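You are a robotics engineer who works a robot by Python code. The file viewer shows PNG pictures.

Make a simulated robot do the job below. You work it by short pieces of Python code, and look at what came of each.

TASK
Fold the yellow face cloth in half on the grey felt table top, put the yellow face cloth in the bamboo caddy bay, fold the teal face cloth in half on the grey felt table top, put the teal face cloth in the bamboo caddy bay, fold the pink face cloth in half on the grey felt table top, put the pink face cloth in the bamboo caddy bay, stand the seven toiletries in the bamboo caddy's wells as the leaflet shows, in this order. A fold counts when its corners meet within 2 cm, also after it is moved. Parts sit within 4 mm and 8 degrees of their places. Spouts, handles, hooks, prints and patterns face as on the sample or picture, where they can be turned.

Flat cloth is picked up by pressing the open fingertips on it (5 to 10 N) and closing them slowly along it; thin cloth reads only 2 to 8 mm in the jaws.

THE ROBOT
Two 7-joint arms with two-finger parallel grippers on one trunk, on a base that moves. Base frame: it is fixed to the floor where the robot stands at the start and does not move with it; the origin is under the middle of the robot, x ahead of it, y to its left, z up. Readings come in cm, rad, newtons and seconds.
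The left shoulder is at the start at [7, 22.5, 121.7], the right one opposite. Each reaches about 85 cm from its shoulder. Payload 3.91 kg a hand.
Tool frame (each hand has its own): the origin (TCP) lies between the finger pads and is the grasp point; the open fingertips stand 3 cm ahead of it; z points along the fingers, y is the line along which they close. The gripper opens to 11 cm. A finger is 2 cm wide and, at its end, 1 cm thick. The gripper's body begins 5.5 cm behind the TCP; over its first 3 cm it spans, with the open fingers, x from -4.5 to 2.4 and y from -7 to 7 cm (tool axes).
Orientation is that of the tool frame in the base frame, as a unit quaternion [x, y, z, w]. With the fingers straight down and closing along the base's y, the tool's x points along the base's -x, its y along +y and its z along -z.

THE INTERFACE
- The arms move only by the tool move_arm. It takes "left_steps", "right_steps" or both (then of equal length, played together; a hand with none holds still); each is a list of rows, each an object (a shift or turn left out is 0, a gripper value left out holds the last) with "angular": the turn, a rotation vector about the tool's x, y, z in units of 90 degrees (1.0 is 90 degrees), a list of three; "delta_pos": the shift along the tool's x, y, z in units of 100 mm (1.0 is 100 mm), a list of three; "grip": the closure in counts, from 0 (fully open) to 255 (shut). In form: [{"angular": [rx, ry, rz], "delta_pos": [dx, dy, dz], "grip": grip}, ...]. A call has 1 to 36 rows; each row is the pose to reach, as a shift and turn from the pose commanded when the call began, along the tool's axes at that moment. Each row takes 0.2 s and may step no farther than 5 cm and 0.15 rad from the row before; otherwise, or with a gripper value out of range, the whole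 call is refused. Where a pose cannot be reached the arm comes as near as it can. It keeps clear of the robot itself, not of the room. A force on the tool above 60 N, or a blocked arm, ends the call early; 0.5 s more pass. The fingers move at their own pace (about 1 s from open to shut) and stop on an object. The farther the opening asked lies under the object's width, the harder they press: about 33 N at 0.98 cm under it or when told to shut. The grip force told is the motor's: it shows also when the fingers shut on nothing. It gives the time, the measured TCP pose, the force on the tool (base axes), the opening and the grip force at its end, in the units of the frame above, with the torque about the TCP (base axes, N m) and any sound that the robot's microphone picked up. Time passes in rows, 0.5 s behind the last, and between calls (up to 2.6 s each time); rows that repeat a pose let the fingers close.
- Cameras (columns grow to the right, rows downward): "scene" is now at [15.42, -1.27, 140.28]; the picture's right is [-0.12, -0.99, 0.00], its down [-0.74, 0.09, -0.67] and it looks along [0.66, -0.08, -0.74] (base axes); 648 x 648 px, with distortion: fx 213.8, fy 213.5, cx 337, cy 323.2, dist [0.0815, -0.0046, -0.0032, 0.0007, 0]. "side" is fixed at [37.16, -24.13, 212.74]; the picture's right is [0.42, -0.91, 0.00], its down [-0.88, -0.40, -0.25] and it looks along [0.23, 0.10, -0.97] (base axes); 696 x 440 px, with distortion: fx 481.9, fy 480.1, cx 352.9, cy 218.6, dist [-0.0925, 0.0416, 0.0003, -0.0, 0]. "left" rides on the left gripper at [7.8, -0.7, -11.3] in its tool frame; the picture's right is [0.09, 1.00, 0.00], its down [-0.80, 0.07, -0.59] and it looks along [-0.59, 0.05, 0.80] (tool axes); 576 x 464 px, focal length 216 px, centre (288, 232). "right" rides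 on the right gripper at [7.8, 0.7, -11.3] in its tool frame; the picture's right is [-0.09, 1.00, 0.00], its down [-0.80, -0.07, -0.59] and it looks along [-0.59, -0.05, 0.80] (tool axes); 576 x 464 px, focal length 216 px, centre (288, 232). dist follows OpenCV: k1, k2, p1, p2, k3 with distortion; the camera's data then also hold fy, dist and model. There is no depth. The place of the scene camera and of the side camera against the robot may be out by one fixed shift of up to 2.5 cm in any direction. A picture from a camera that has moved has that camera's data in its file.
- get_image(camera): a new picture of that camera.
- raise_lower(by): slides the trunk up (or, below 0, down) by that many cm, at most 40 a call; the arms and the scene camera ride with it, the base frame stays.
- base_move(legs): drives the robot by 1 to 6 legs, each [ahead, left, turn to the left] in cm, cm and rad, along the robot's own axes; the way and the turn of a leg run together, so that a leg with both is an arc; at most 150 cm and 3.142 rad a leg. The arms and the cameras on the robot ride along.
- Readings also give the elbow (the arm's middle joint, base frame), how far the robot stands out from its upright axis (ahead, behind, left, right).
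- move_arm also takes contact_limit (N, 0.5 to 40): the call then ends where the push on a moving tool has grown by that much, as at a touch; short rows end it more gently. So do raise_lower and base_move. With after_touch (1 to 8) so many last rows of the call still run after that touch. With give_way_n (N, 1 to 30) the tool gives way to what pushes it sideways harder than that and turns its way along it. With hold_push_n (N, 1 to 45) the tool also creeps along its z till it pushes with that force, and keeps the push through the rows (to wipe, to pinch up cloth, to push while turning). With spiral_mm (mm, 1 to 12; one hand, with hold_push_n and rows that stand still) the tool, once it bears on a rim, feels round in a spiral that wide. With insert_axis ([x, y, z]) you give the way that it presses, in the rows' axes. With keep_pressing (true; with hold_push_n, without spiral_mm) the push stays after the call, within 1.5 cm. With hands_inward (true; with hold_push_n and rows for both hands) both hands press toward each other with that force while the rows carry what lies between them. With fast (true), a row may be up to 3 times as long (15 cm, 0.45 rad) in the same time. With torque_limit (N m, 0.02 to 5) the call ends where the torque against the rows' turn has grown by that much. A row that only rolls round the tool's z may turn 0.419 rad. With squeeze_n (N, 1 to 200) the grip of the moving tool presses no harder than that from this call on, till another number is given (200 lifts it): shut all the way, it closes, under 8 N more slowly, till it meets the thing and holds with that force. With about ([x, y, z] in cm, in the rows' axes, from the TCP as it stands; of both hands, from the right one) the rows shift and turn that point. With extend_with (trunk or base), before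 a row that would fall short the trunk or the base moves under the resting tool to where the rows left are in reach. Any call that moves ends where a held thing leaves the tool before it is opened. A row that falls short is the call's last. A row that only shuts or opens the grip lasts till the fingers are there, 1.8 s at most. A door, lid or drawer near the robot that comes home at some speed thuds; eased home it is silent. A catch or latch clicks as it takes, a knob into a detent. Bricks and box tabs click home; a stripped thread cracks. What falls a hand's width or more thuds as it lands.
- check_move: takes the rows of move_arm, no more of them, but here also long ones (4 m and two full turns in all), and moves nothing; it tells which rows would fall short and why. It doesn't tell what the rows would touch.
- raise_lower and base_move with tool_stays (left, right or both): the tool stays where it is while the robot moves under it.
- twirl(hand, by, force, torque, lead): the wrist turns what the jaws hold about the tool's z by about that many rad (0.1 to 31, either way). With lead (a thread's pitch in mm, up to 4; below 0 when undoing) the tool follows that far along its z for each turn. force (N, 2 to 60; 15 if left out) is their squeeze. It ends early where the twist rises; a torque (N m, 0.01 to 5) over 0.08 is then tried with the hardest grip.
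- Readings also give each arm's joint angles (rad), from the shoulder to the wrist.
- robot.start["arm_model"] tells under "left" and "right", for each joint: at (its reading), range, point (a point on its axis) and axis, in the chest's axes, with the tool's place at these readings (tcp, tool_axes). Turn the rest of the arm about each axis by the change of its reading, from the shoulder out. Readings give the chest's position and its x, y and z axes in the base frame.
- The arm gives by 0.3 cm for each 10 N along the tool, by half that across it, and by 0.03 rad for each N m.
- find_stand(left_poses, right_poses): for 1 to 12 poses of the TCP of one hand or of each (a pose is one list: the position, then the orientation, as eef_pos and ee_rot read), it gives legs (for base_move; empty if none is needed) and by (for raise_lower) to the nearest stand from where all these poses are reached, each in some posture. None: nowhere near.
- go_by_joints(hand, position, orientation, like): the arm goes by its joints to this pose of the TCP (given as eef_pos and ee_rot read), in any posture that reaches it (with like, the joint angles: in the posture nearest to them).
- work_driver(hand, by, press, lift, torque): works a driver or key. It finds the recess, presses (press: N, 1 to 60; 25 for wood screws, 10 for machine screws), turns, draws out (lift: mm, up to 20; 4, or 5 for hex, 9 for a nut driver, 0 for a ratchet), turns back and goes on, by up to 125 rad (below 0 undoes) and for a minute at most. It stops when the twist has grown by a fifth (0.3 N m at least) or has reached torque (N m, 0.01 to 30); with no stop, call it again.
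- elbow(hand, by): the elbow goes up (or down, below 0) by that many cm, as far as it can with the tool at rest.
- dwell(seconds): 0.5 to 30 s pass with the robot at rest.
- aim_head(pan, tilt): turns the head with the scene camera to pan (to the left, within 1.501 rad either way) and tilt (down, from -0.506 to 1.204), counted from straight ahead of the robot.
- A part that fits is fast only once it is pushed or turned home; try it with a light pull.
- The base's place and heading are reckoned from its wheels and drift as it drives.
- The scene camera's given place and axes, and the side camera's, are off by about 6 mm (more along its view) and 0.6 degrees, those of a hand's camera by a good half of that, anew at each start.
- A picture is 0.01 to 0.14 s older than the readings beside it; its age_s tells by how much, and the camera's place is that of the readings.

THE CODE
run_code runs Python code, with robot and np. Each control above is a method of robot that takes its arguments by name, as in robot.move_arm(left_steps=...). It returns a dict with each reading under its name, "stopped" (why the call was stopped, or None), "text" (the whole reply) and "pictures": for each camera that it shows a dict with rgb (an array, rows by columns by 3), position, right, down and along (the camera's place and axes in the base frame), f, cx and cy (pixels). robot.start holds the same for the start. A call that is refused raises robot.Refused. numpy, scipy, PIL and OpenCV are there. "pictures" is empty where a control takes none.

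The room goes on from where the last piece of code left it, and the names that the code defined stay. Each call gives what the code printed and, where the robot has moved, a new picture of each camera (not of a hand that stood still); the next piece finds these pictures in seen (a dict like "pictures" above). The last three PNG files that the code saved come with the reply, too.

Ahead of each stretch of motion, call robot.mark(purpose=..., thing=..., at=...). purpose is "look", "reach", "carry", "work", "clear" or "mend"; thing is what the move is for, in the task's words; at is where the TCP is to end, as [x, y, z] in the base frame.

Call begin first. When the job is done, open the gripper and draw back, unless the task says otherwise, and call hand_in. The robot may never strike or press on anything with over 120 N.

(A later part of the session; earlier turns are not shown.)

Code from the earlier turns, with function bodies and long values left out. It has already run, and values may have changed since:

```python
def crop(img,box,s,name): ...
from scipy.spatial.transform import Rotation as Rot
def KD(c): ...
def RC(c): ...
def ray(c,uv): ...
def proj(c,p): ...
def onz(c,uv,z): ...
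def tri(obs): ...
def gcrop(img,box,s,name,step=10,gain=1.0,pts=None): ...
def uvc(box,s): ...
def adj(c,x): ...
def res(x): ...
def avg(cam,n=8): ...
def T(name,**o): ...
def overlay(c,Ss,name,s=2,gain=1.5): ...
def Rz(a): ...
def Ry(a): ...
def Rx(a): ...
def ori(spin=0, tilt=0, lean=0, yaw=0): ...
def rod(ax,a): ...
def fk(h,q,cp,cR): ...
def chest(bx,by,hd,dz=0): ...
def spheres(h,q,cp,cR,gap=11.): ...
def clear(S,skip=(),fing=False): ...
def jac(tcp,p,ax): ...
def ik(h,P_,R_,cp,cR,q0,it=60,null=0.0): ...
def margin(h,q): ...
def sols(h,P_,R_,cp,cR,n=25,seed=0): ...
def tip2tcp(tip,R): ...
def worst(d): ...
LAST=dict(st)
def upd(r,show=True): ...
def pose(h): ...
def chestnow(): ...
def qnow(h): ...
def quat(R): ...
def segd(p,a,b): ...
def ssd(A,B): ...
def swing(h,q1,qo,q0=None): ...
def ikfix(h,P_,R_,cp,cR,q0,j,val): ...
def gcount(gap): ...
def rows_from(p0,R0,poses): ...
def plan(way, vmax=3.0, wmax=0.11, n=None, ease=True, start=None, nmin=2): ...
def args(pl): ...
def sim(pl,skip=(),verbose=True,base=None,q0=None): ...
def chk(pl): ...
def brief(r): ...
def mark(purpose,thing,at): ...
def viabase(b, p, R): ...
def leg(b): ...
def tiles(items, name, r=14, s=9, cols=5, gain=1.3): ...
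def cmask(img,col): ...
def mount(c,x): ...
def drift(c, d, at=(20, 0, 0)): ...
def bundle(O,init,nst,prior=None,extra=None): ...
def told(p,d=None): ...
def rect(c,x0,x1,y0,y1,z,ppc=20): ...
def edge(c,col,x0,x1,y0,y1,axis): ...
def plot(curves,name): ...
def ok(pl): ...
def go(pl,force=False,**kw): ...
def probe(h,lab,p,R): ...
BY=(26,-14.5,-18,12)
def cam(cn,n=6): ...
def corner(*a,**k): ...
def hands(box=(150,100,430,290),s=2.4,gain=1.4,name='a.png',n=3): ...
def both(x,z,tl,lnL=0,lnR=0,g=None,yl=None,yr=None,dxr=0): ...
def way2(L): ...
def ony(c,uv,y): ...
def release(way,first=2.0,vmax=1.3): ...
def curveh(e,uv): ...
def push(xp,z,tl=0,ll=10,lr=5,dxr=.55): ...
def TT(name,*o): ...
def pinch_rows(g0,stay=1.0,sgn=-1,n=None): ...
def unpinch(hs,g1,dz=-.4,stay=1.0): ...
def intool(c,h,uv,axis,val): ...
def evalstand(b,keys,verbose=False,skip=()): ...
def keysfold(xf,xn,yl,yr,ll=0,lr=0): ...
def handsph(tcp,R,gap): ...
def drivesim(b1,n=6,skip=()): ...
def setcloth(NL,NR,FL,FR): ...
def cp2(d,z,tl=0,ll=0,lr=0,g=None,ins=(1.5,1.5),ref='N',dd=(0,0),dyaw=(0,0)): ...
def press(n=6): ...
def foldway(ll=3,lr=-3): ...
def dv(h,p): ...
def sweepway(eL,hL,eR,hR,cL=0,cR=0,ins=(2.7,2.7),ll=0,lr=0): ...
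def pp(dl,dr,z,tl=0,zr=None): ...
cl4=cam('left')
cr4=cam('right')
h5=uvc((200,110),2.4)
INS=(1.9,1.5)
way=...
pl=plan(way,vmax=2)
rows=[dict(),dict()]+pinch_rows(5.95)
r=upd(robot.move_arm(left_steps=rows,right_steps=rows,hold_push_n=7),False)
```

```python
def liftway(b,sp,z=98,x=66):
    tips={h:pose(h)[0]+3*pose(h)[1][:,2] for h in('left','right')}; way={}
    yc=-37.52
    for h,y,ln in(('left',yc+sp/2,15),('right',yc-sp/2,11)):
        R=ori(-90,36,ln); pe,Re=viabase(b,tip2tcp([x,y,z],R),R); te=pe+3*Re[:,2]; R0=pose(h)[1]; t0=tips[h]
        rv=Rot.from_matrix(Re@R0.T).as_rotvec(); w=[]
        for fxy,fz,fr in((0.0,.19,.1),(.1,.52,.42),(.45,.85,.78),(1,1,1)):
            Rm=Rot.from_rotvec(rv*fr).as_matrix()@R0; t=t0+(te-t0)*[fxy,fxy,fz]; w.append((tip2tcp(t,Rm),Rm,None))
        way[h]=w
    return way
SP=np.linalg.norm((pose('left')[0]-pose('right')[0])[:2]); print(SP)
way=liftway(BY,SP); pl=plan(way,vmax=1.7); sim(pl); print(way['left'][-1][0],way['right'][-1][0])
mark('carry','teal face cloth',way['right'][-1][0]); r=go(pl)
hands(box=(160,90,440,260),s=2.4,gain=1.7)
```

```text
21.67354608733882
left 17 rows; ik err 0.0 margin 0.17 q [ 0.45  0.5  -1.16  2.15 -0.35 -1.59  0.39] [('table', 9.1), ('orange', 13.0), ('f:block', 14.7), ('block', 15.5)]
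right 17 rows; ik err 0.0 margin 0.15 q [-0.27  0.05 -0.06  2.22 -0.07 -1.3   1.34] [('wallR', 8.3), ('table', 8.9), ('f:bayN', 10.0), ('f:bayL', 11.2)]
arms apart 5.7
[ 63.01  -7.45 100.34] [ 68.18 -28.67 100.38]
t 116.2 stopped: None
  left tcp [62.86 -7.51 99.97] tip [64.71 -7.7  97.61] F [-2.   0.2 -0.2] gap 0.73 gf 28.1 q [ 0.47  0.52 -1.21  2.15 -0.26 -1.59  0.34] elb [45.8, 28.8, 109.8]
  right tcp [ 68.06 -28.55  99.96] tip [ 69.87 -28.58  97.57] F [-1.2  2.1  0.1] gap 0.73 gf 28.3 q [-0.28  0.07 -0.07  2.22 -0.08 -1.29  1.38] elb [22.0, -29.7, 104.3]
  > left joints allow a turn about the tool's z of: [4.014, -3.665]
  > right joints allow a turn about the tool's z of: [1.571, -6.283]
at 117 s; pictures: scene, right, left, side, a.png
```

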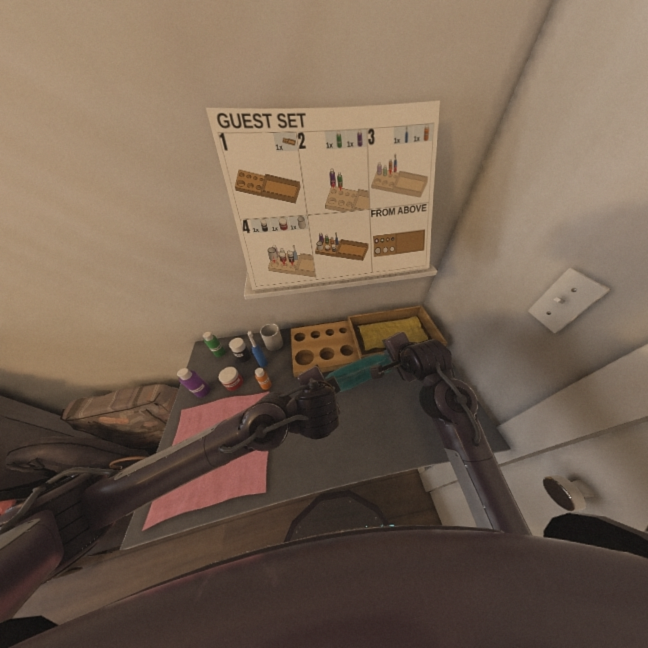

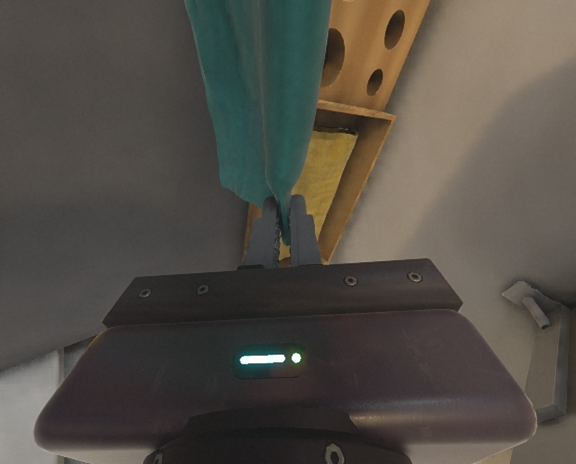

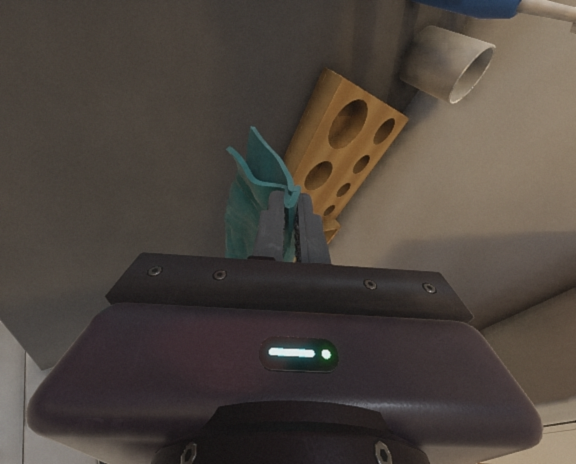

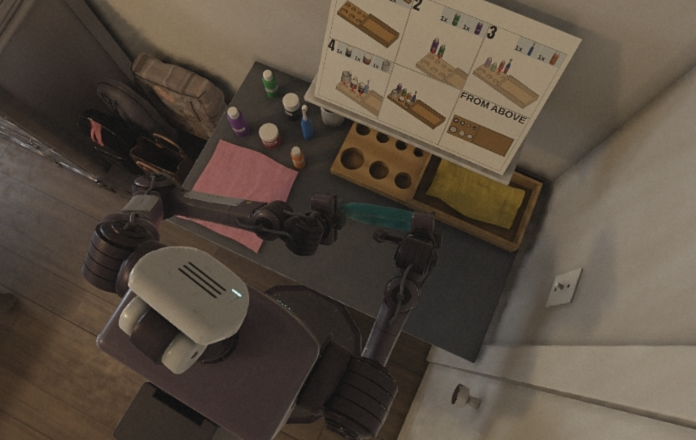

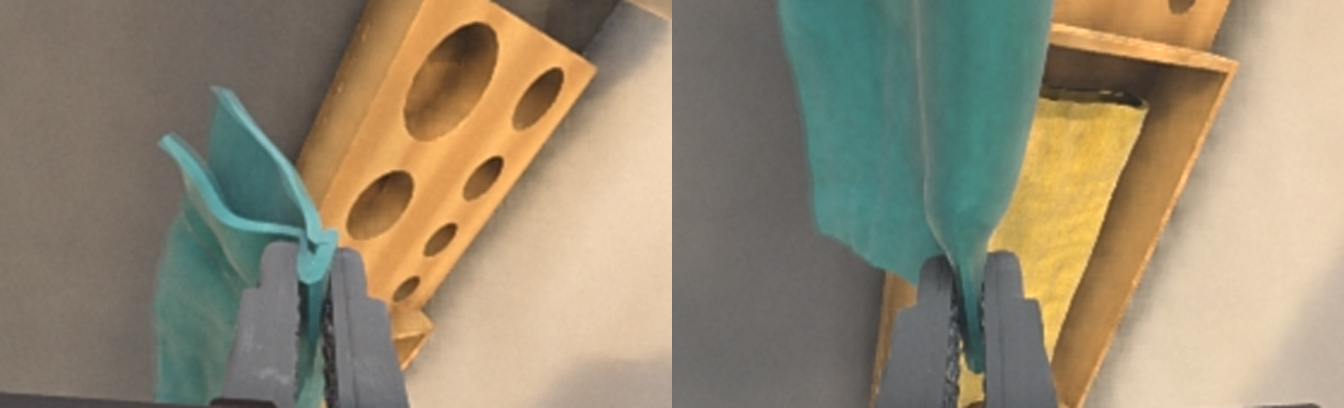

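```python
A10={c:avg(c,4) for c in ('left','right')}; L10=dict(LAST)
if drivesim(BY)>2:
    mark('carry','teal face cloth',[64.1,-47.8,100])
    r=upd(robot.base_move(legs=[leg(BY)]),False); brief(r); print(LAST['robot x, y, heading'])
cl_=cam('left'); cr_=cam('right')
BAYP={'iNL':[76.46,-22.79,89.55],'iFL':[94.18,-22.64,89.65],'oFL':[94.7,-21.98,89.7],'oFR':[95.0,-53.0,89.6],'oNR':[75.72,-53.1,89.55]}
gcrop(cl_['rgb'],(200,60,450,260),4,'a.png',gain=1.6,pts=proj(cl_,[BAYP[k] for k in('iNL','iFL','oFL')]))
gcrop(cr_['rgb'],(200,60,450,260),4,'b.png',gain=1.8,pts=proj(cr_,[BAYP[k] for k in('oFR','oNR')]))
```

```text
[('r:switch', 4.5), ('r:wallR', 5.9), ('r:frame', 6.2), ('r:bayN', 10.1), ('r:bayL', 11.2), ('r:knob', 11.4)]
t 119.2 stopped: None
  left tcp [ 64.1  -25.75  99.96] tip [ 65.86 -26.35  97.61] F [-3.4 -0.5 -1.8] gap 0.73 gf 27.6 q [ 0.48  0.52 -1.22  2.15 -0.26 -1.59  0.35] elb [56.1, 13.6, 109.9]
  right tcp [ 64.3  -47.35  99.97] tip [ 66.05 -47.8   97.57] F [ 0.7  1.9 -0.3] gap 0.73 gf 28.9 q [-0.28  0.07 -0.06  2.22 -0.09 -1.29  1.38] elb [19.3, -37.7, 104.3]
[25.98, -14.53, -0.311]
at 120 s; pictures: scene, right, left, side, a.png, b.png
```

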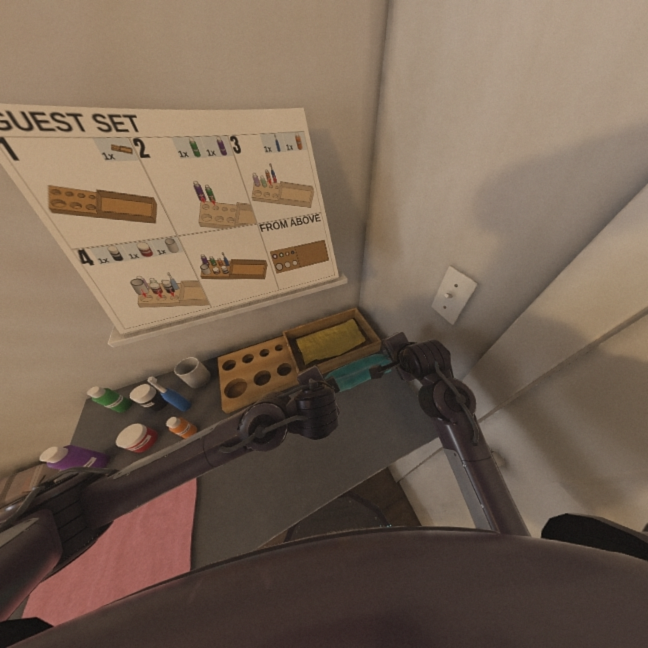

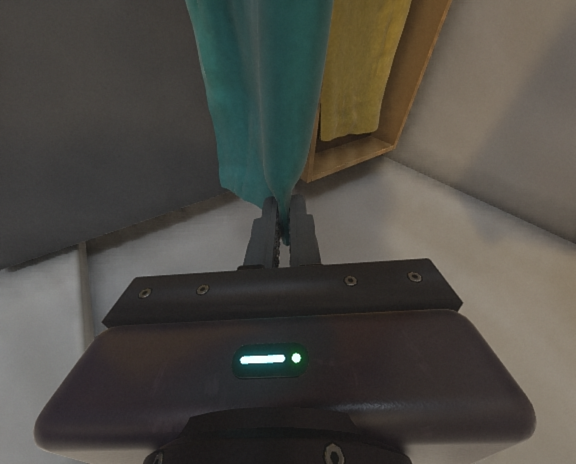

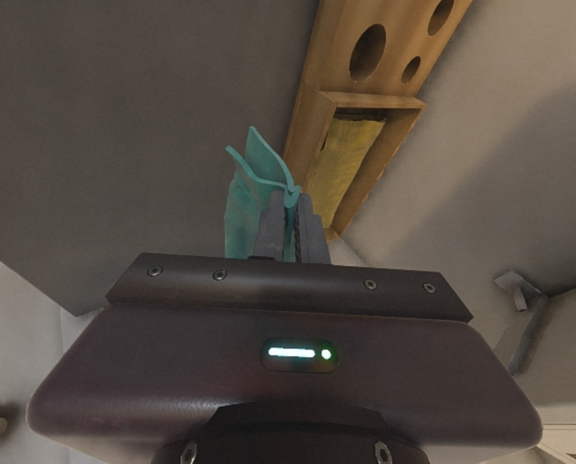

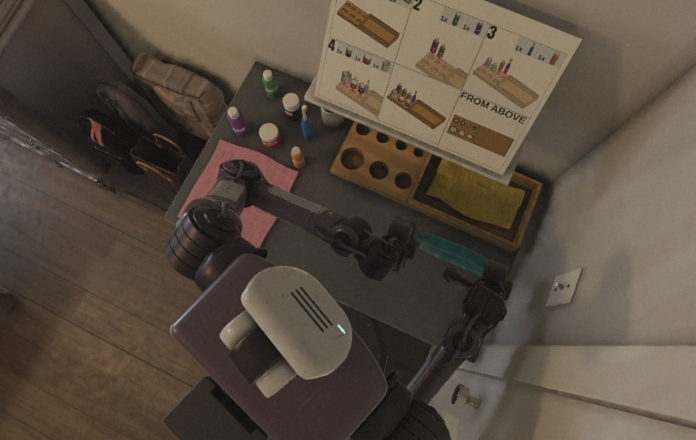

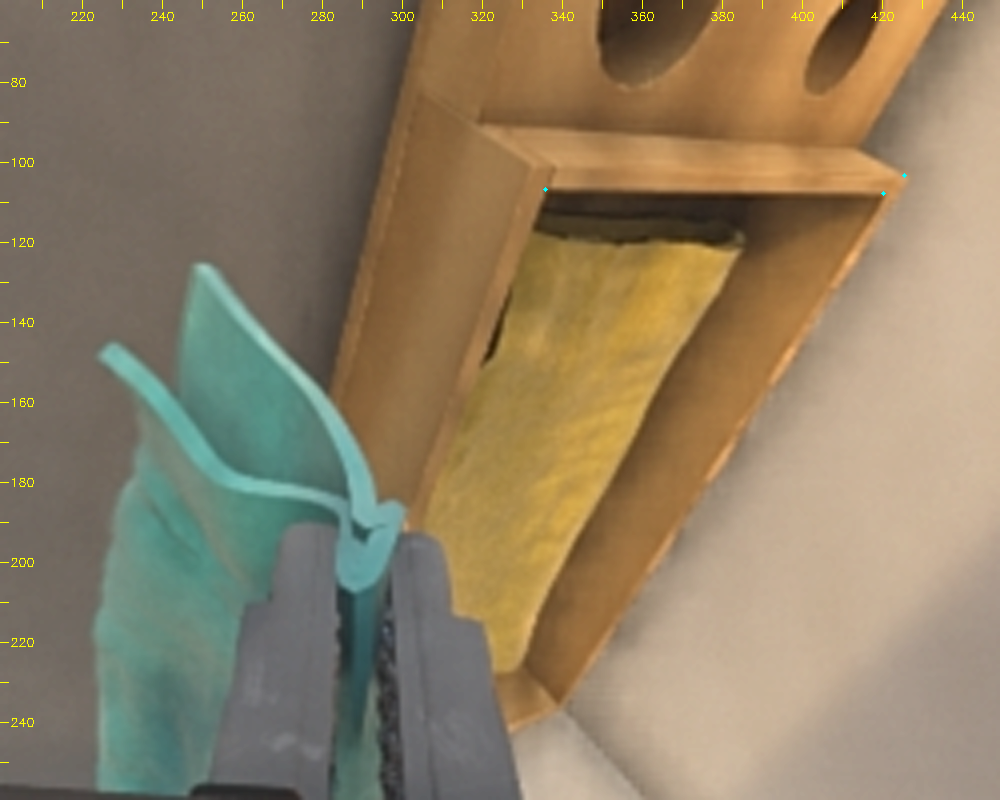

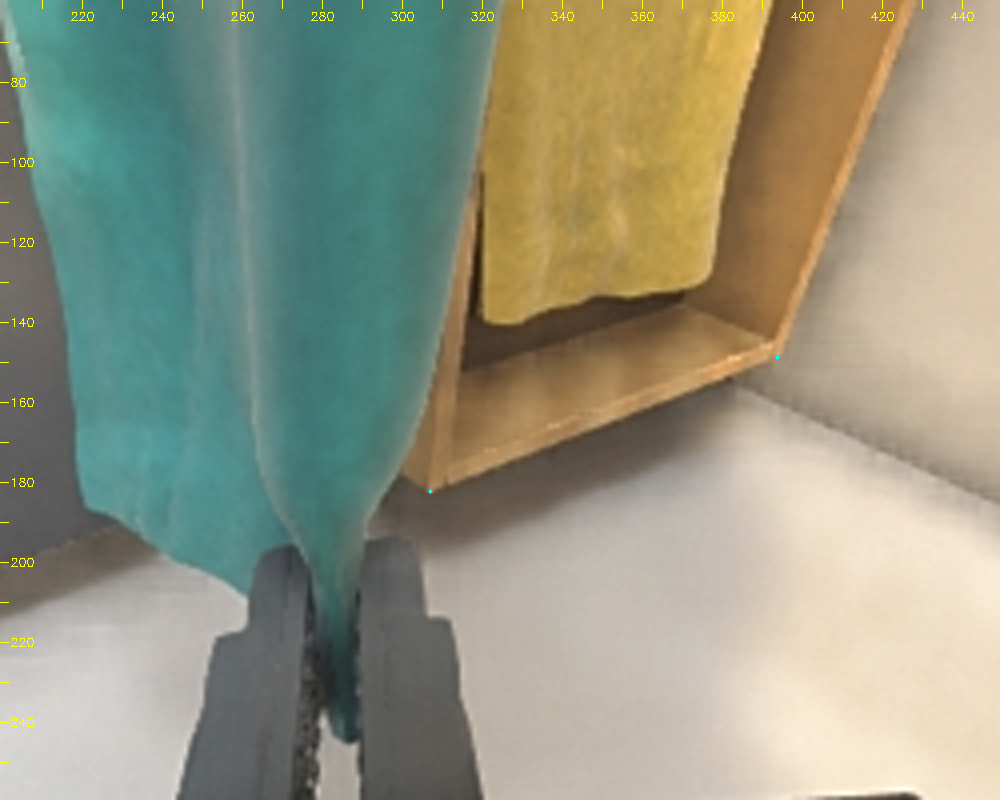

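```python
def layway(dz,x0=80.3,x1=88.0):
    return way2([both(72.5,100.3,43,14,12),both(78.5,100.5,46,12,12),both(x0+.1,97.6+dz*.3,42,11,11),both(x0,93.6+dz,37,10,10),both(x0+2.3,90.4+dz,32,9,9),both(x0+5.0,87.9+dz,27,8,8),both(x1,86.3+dz,23,7,7)])
YL,YR=-26.75,-48.25
way=layway(1.3); pl=plan(way,vmax=1.45); sim(pl)
mark('carry','teal face cloth',way['right'][-1][0]); r=go(pl)
hands(box=(130,90,410,280),s=2.4,gain=2.0)
```

```text
left 23 rows; ik err 0.0 margin 0.37 q [ 0.58  0.16 -0.62  1.22 -0.62 -1.2  -0.05] [('f:bayL', 2.5), ('f:block', 3.4), ('bayL', 3.6), ('bayN', 4.1)]
right 23 rows; ik err 0.0 margin 0.3 q [ 0.58 -0.01 -0.24  1.01 -0.1  -1.17  1.57] [('f:bayR', 2.9), ('switch', 4.0), ('bayN', 4.1), ('f:bayN', 4.3)]
arms apart 5.2
t 124.7 stopped: None
  left tcp [ 86.88 -26.39  90.29] tip [ 88.07 -26.73  87.56] F [-3.9 -0.1 -0.2] gap 0.73 gf 27.9 q [ 0.58  0.17 -0.63  1.23 -0.62 -1.2  -0.04] elb [57.6, 3.5, 109.5]
  right tcp [ 86.85 -47.86  90.32] tip [ 88.02 -48.2   87.58] F [-0.2  1.6 -0.4] gap 0.7 gf 28.1 q [ 0.56 -0.06 -0.2   1.03  0.04 -1.18  1.41] elb [43.2, -41.2, 109.2]
  > left joints allow a turn about the tool's z of: [4.712, -2.443]
  > right joints allow a turn about the tool's z of: [0.873, -6.283]
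at 125 s; pictures: scene, right, left, side, a.png
```

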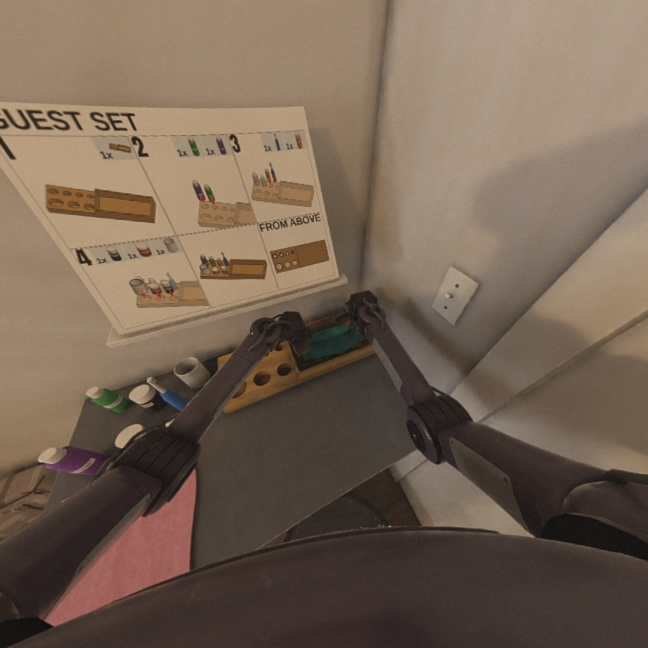

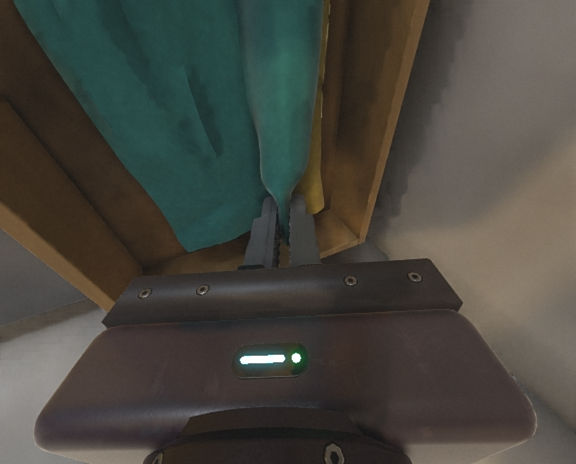

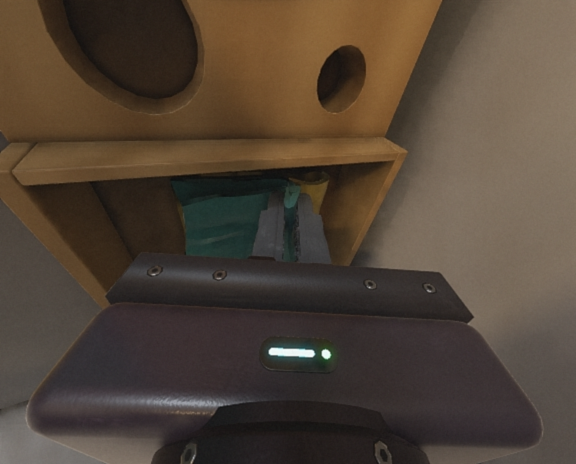

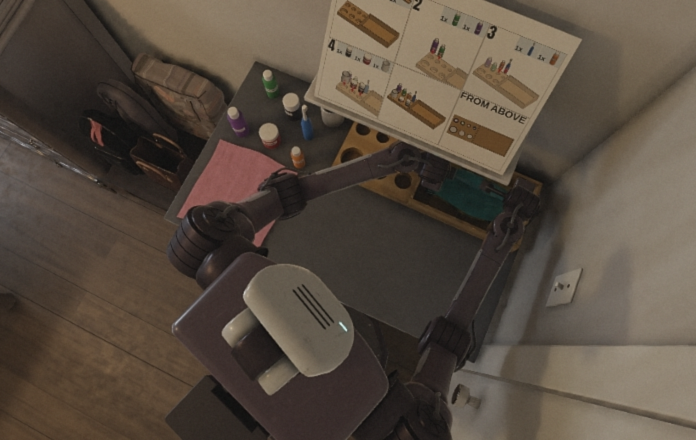

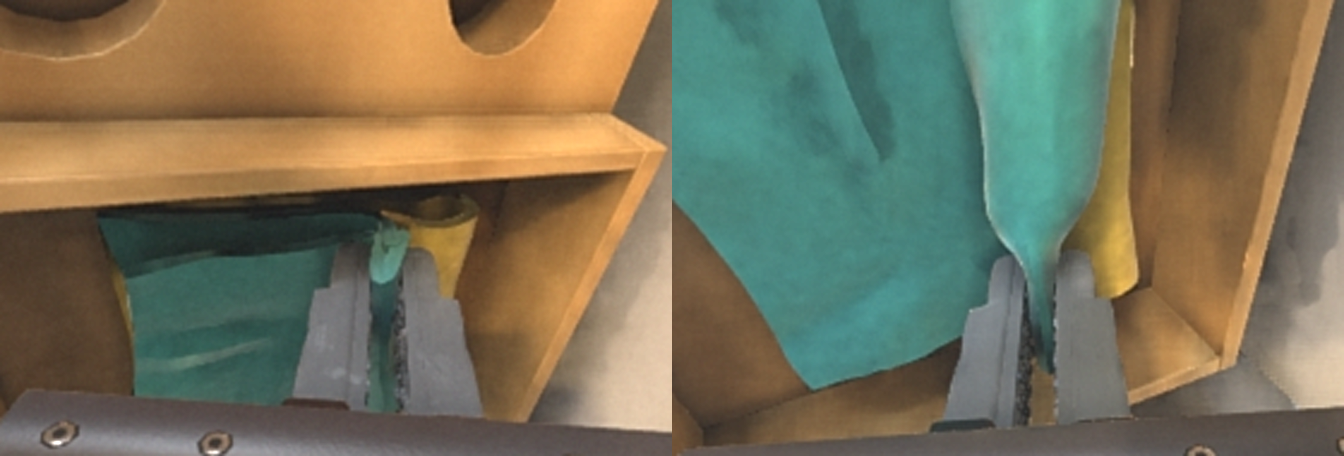

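```python
cl_=cam('left',10); cr_=cam('right',10); h6=uvc((130,90),2.4)
for z in(86.0,86.6,87.2,87.8): print(z,'low',onz(cl_,h6(98,213),z),'top',onz(cl_,h6(123,277),z),'R',onz(cr_,h6(812-672,388),z))
gcrop(cl_['rgb'],(155,160,345,265),7,'a.png',gain=3.5)
gcrop(cr_['rgb'],(0,0,340,270),3,'b.png',gain=3)
gcrop(cam('side',10)['rgb'],(405,145,550,255),8,'c.png',gain=3.5)
```

```text
86.0 low [ 80.53 -24.95  86.  ] top [ 80.74 -27.    86.  ] R [ 80.28 -51.02  86.  ]
86.6 low [ 80.59 -24.61  86.6 ] top [ 80.78 -26.57  86.6 ] R [ 80.41 -50.49  86.6 ]
87.2 low [ 80.64 -24.28  87.2 ] top [ 80.83 -26.15  87.2 ] R [ 80.55 -49.96  87.2 ]
87.8 low [ 80.7  -23.94  87.8 ] top [ 80.88 -25.72  87.8 ] R [ 80.69 -49.43  87.8 ]
at 125 s; pictures: a.png, b.png, c.png
```

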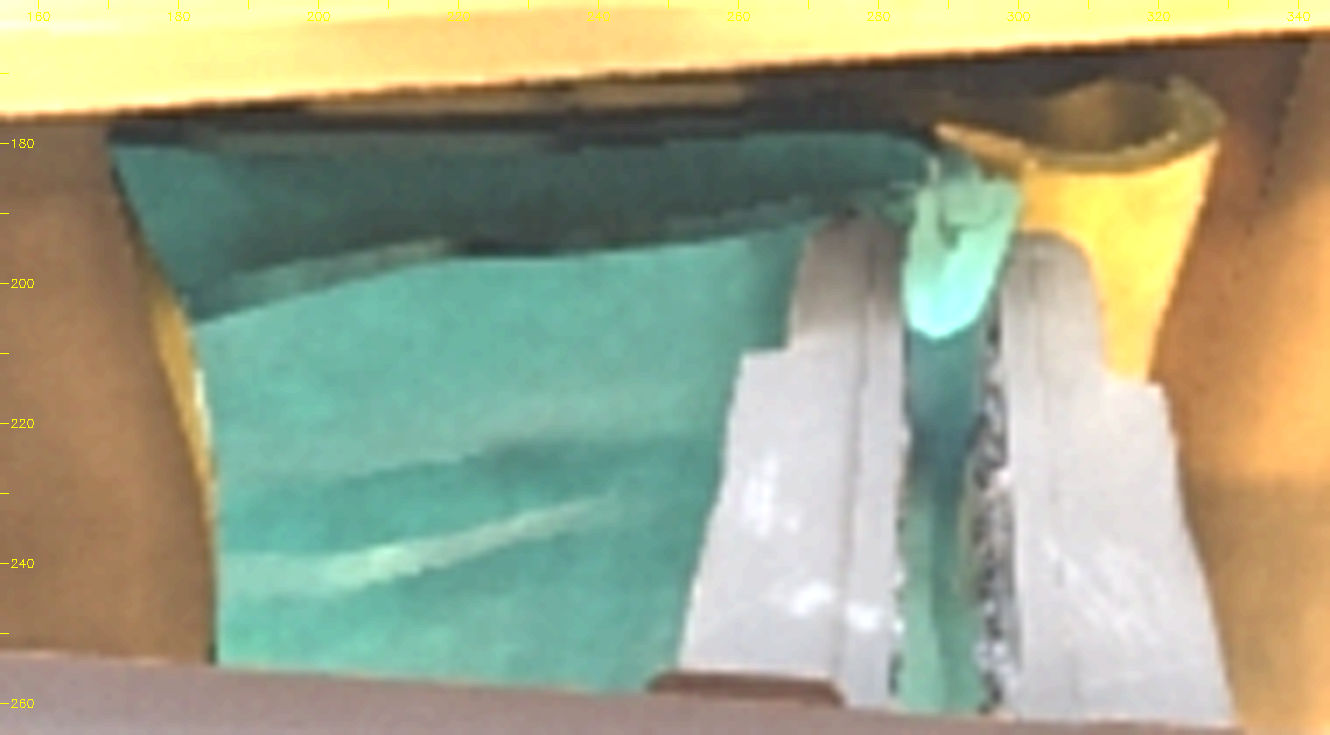

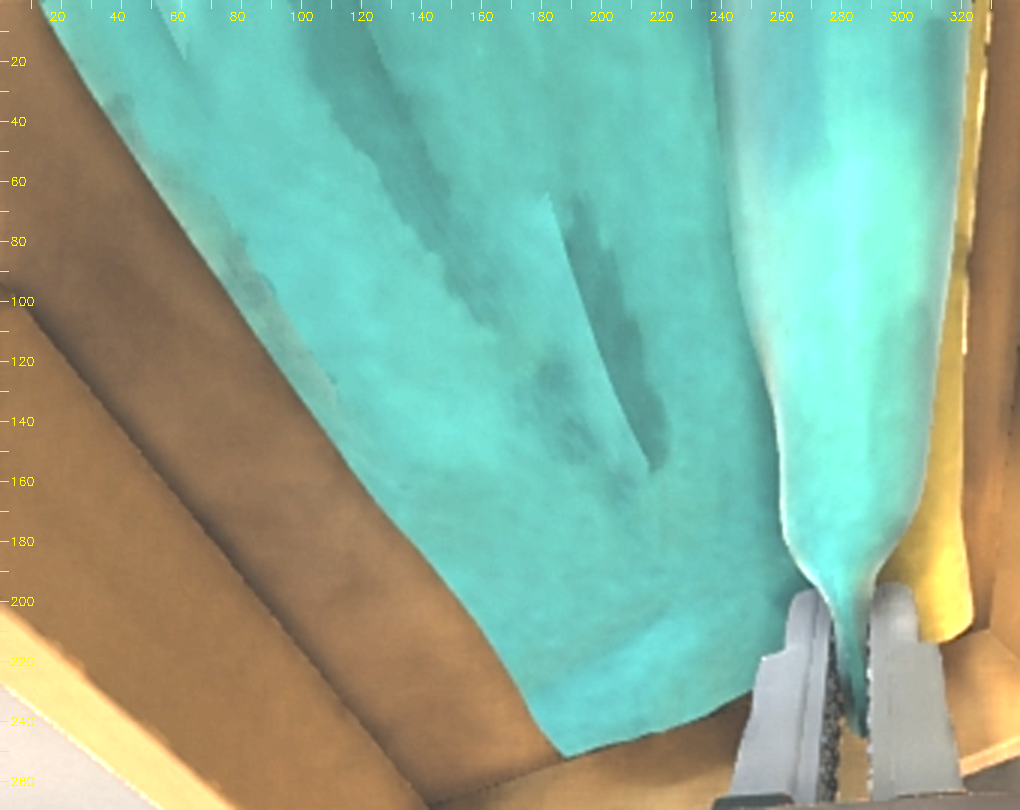

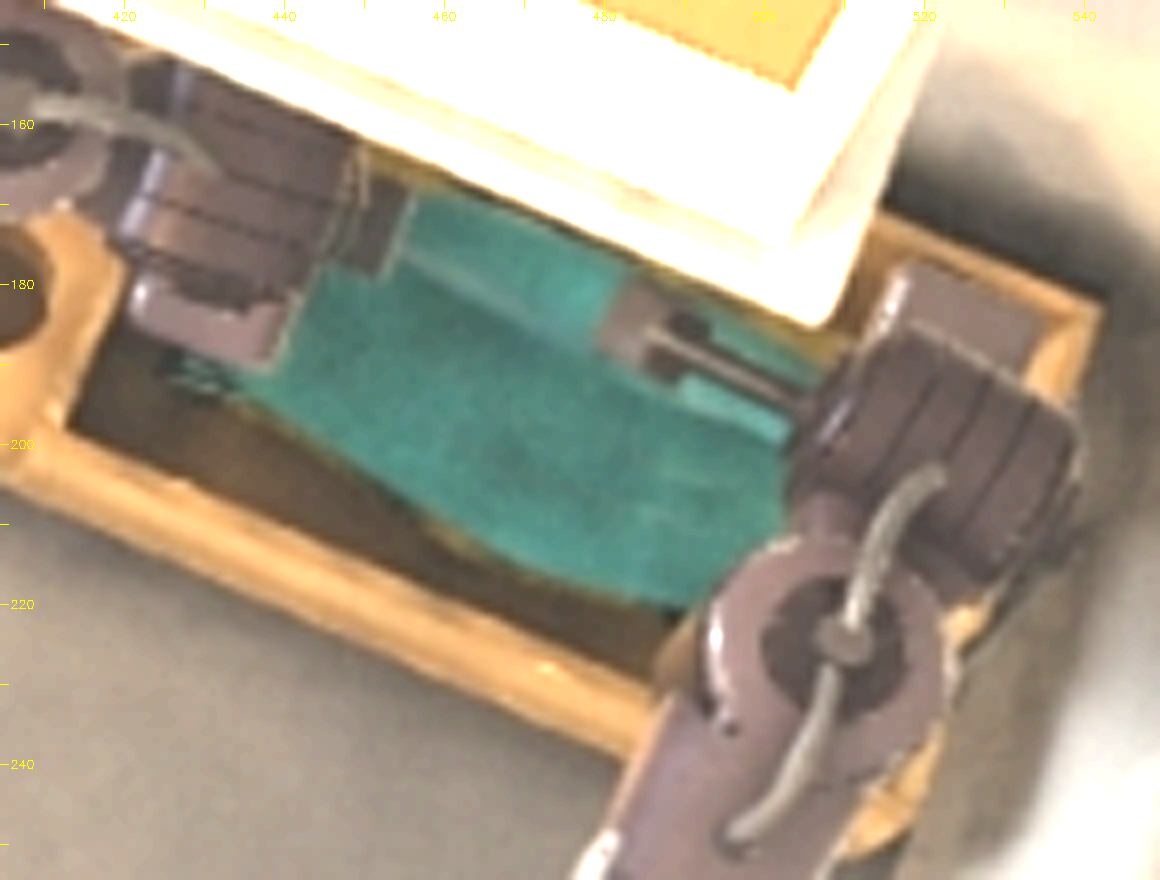

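```python
pl=unpinch(('left','right'),4.5); sim(pl)
mark('clear','teal face cloth',pl['right'][2][-1][0]); r=go(pl)
hands(box=(120,120,400,280),s=2.4,gain=2.6)
```

```text
left 7 rows; ik err 0.0 margin 0.56 q [ 0.62  0.16 -0.61  1.17 -0.63 -1.17 -0.06] [('f:bayF', 1.4), ('f:bayL', 2.3), ('bayL', 3.2), ('f:block', 3.4)]
right 7 rows; ik err 0.0 margin 0.36 q [ 0.65 -0.01 -0.26  0.92 -0.14 -1.15  1.63] [('f:bayF', 1.4), ('f:bayR', 2.9), ('bayN', 4.1), ('bayR', 4.5)]
arms apart 5.2
t 132.1 stopped: None
  left tcp [ 88.63 -26.28  90.65] tip [ 89.8  -26.61  87.91] F [-3.2  0.8 -0.2] gap 4.47 gf 0.0 q [ 0.62  0.16 -0.61  1.17 -0.63 -1.18 -0.06] elb [58.4, 2.8, 110.2]
  right tcp [ 88.57 -47.75  90.68] tip [ 89.74 -48.09  87.94] F [-0.1  1.1 -1.1] gap 4.5 gf 0.1 q [ 0.63 -0.07 -0.2   0.94  0.05 -1.15  1.41] elb [44.9, -41.2, 110.5]
  > left joints allow a turn about the tool's z of: [4.538, -2.443]
  > right joints allow a turn about the tool's z of: [1.047, -6.283]
at 132 s; pictures: scene, right, left, side, a.png
```

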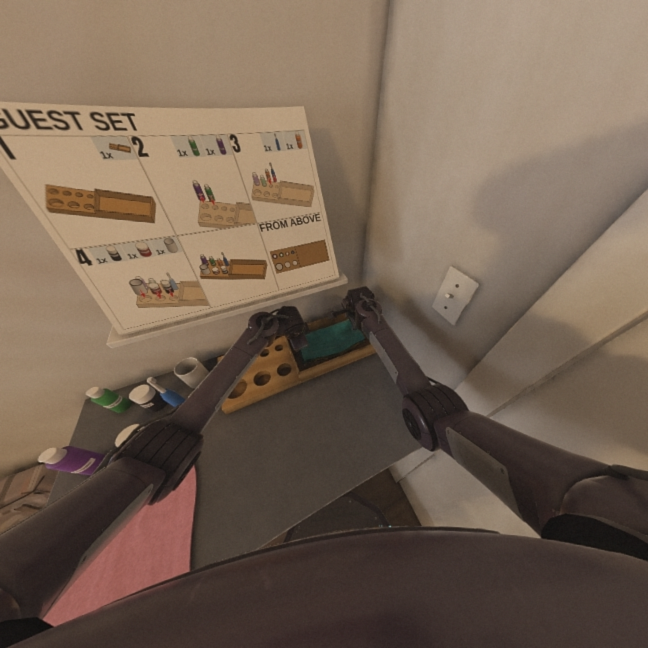

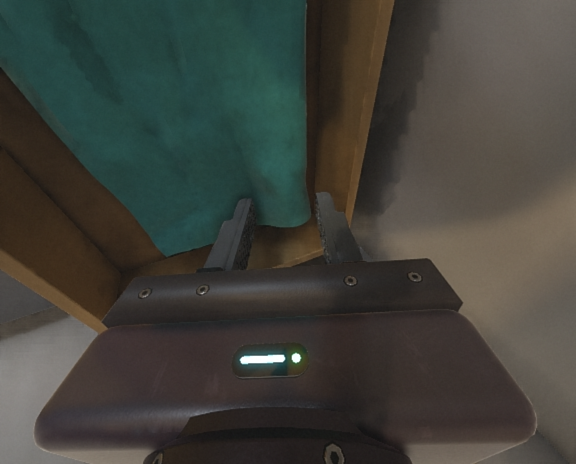

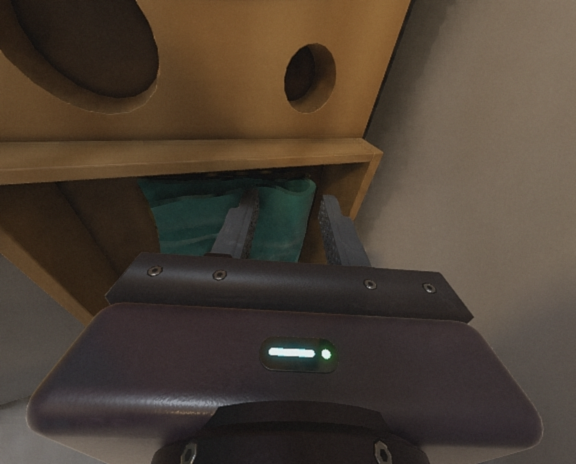

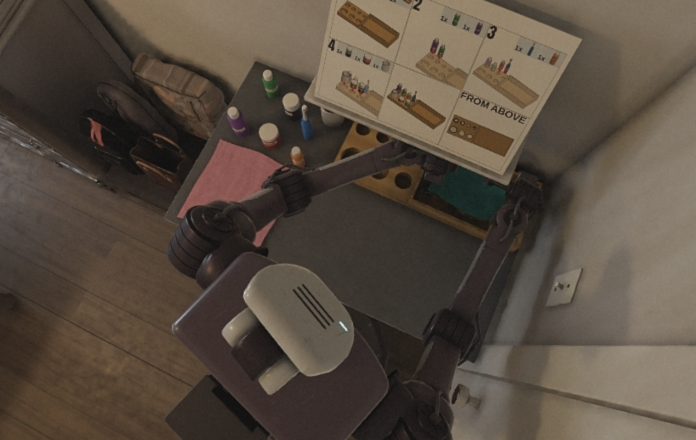

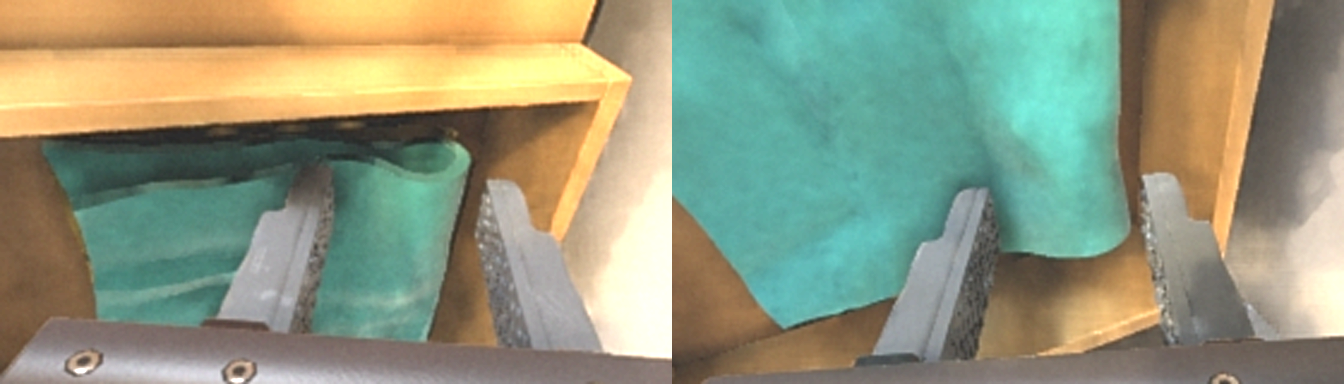

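```python
clA=cam('left',10); crA=cam('right',10)
way=way2([both(88.6,90.6,24,6,7,yl=-27.0,yr=-48.0),both(84.6,90.7,24,4,7,yl=-27.9,yr=-47.9)])
pl=plan(way,vmax=1.6); sim(pl)
mark('mend','teal face cloth',way['left'][-1][0]); r=go(pl)
clB=cam('left',10); crB=cam('right',10)
gcrop(clA['rgb'],(125,165,245,255),8,'a.png',gain=3.5)
gcrop(clB['rgb'],(190,125,390,245),6,'b.png',gain=3.2)
gcrop(crB['rgb'],(170,130,390,260),5,'c.png',gain=3)
```

```text
left 7 rows; ik err 0.0 margin 0.53 q [ 0.53  0.13 -0.61  1.37 -0.68 -1.39  0.02] [('f:bayF', 1.6), ('shelf', 2.0), ('f:bayL', 2.5), ('f:block', 3.5)]
right 7 rows; ik err 0.0 margin 0.34 q [ 0.43  0.02 -0.21  1.32 -0.14 -1.3   1.58] [('f:bayF', 1.6), ('f:bayR', 3.0), ('brkR', 4.1), ('f:bayN', 4.1)]
arms apart 3.1
t 134.6 stopped: None
  left tcp [ 83.33 -27.79  93.45] tip [ 84.55 -28.01  90.72] F [-2.  -0.6  0. ] gap 4.47 gf 0.0 q [ 0.53  0.13 -0.62  1.38 -0.67 -1.38  0.01] elb [56.2, 2.8, 108.5]
  right tcp [ 83.37 -47.66  93.44] tip [ 84.58 -47.99  90.72] F [ 1.1  2.5 -0.6] gap 4.5 gf 0.1 q [ 0.42 -0.03 -0.19  1.32  0.06 -1.3   1.38] elb [39.7, -40.8, 107.0]
  > left joints allow a turn about the tool's z of: [4.712, -3.142]
  > right joints allow a turn about the tool's z of: [1.047, -6.283]
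at 135 s; pictures: scene, right, left, side, a.png, b.png, c.png
```

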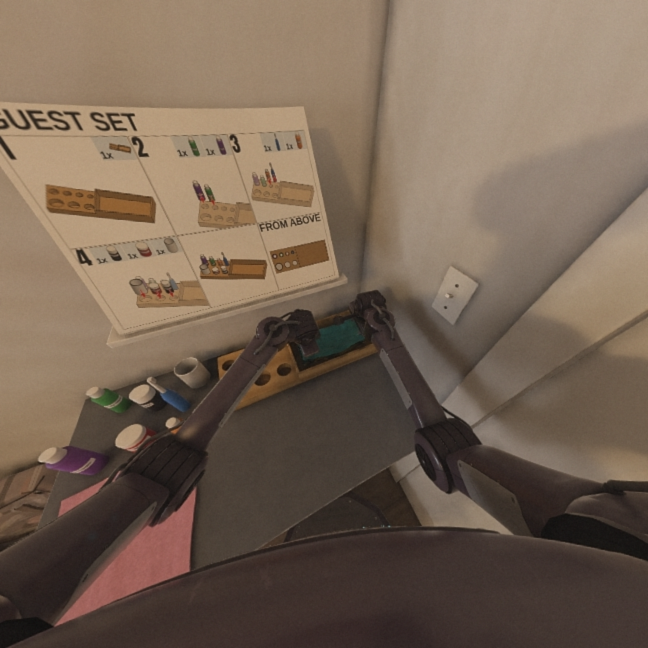

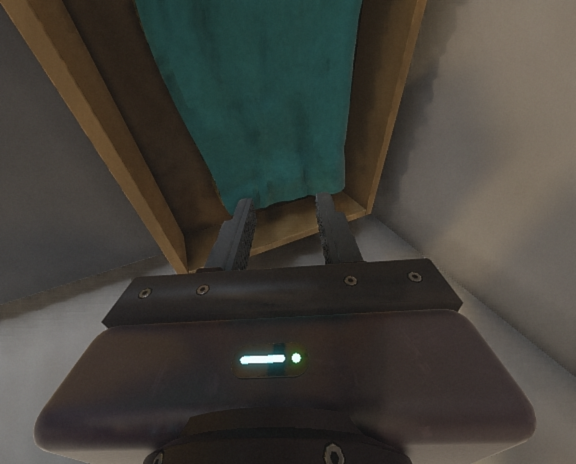

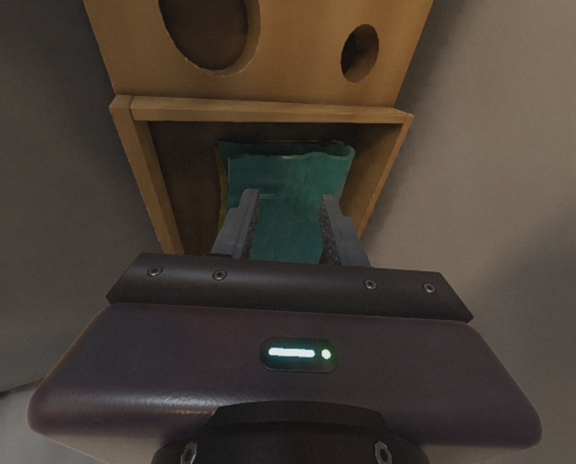

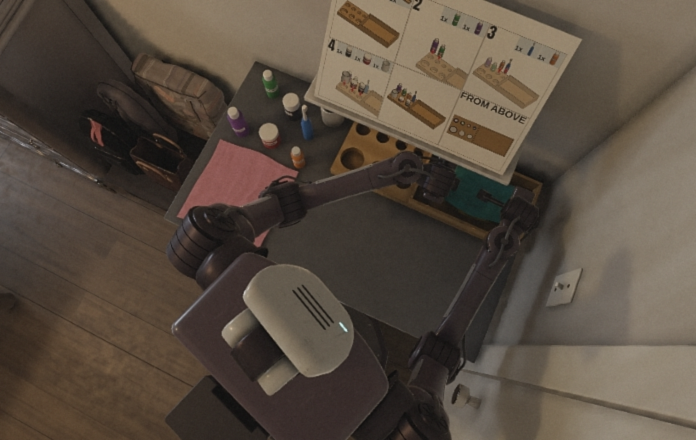

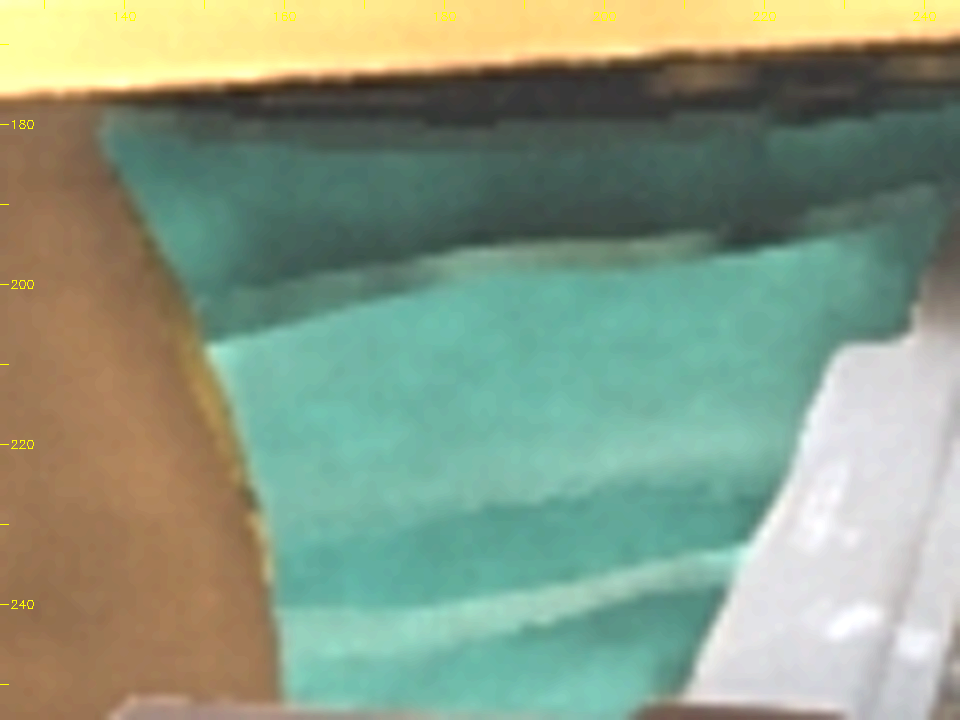

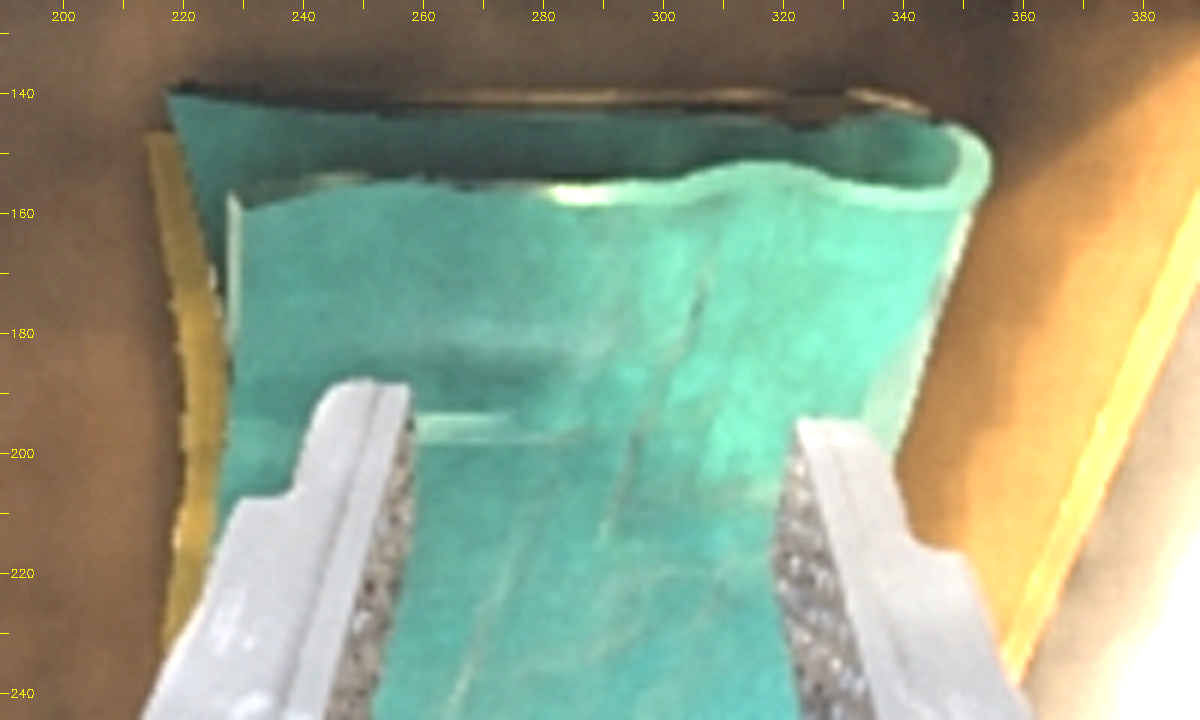

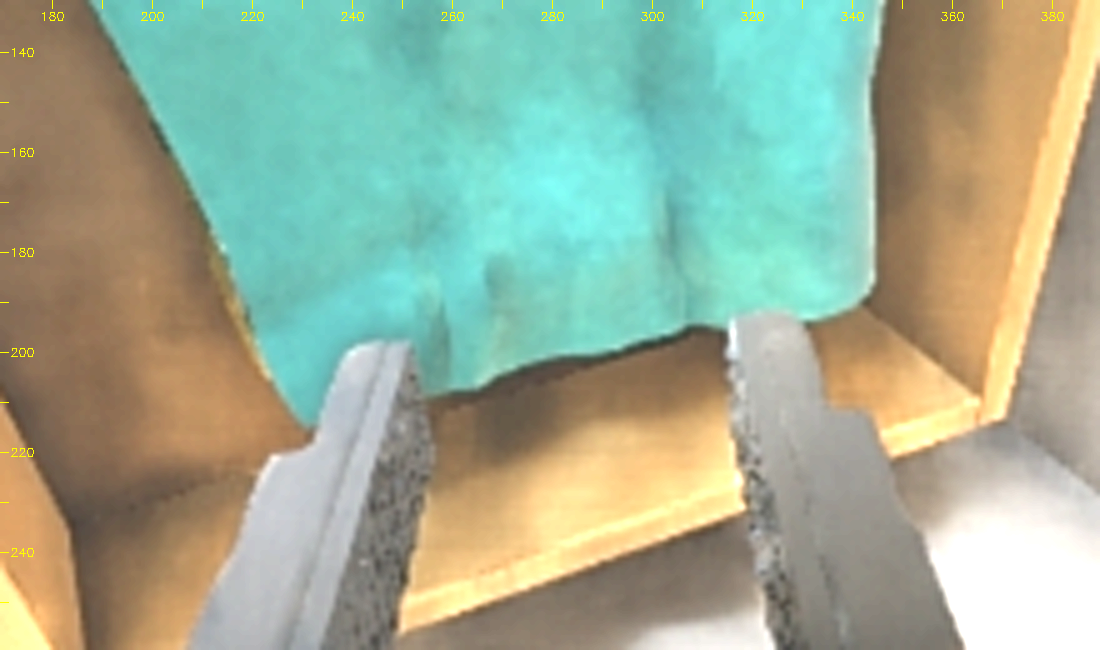

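```python
fa=uvc((125,165),8); fb=uvc((190,125),6); fc=uvc((170,130),5)
lo,e1=tri([(clA,fa(100,125)),(clB,fb(166,94))]); tp,e2=tri([(clA,fa(205,345)),(clB,fb(238,208))]); print('low',lo,e1,'top',tp,e2,np.linalg.norm(tp-lo))
print('yellow top corner',onz(clB,fb(146,131),86.1))
print('R top',tri([(crA,(120+(783-672)/2.4-.5,120+328/2.4-.5)),(crB,fc(305,428))]))
gcrop(cam('side',12)['rgb'],(405,145,550,255),8,'c.png',gain=3.5)
```

```text
low [ 80.44 -24.92  86.11] [0.01, 0.01] top [ 80.94 -25.72  87.83] [0.07, 0.07] 1.9583840015439427
yellow top corner [ 80.16 -25.36  86.1 ]
R top (array([ 80.88, -49.48,  87.84]), [0.01, 0.01])
at 135 s; pictures: c.png
```

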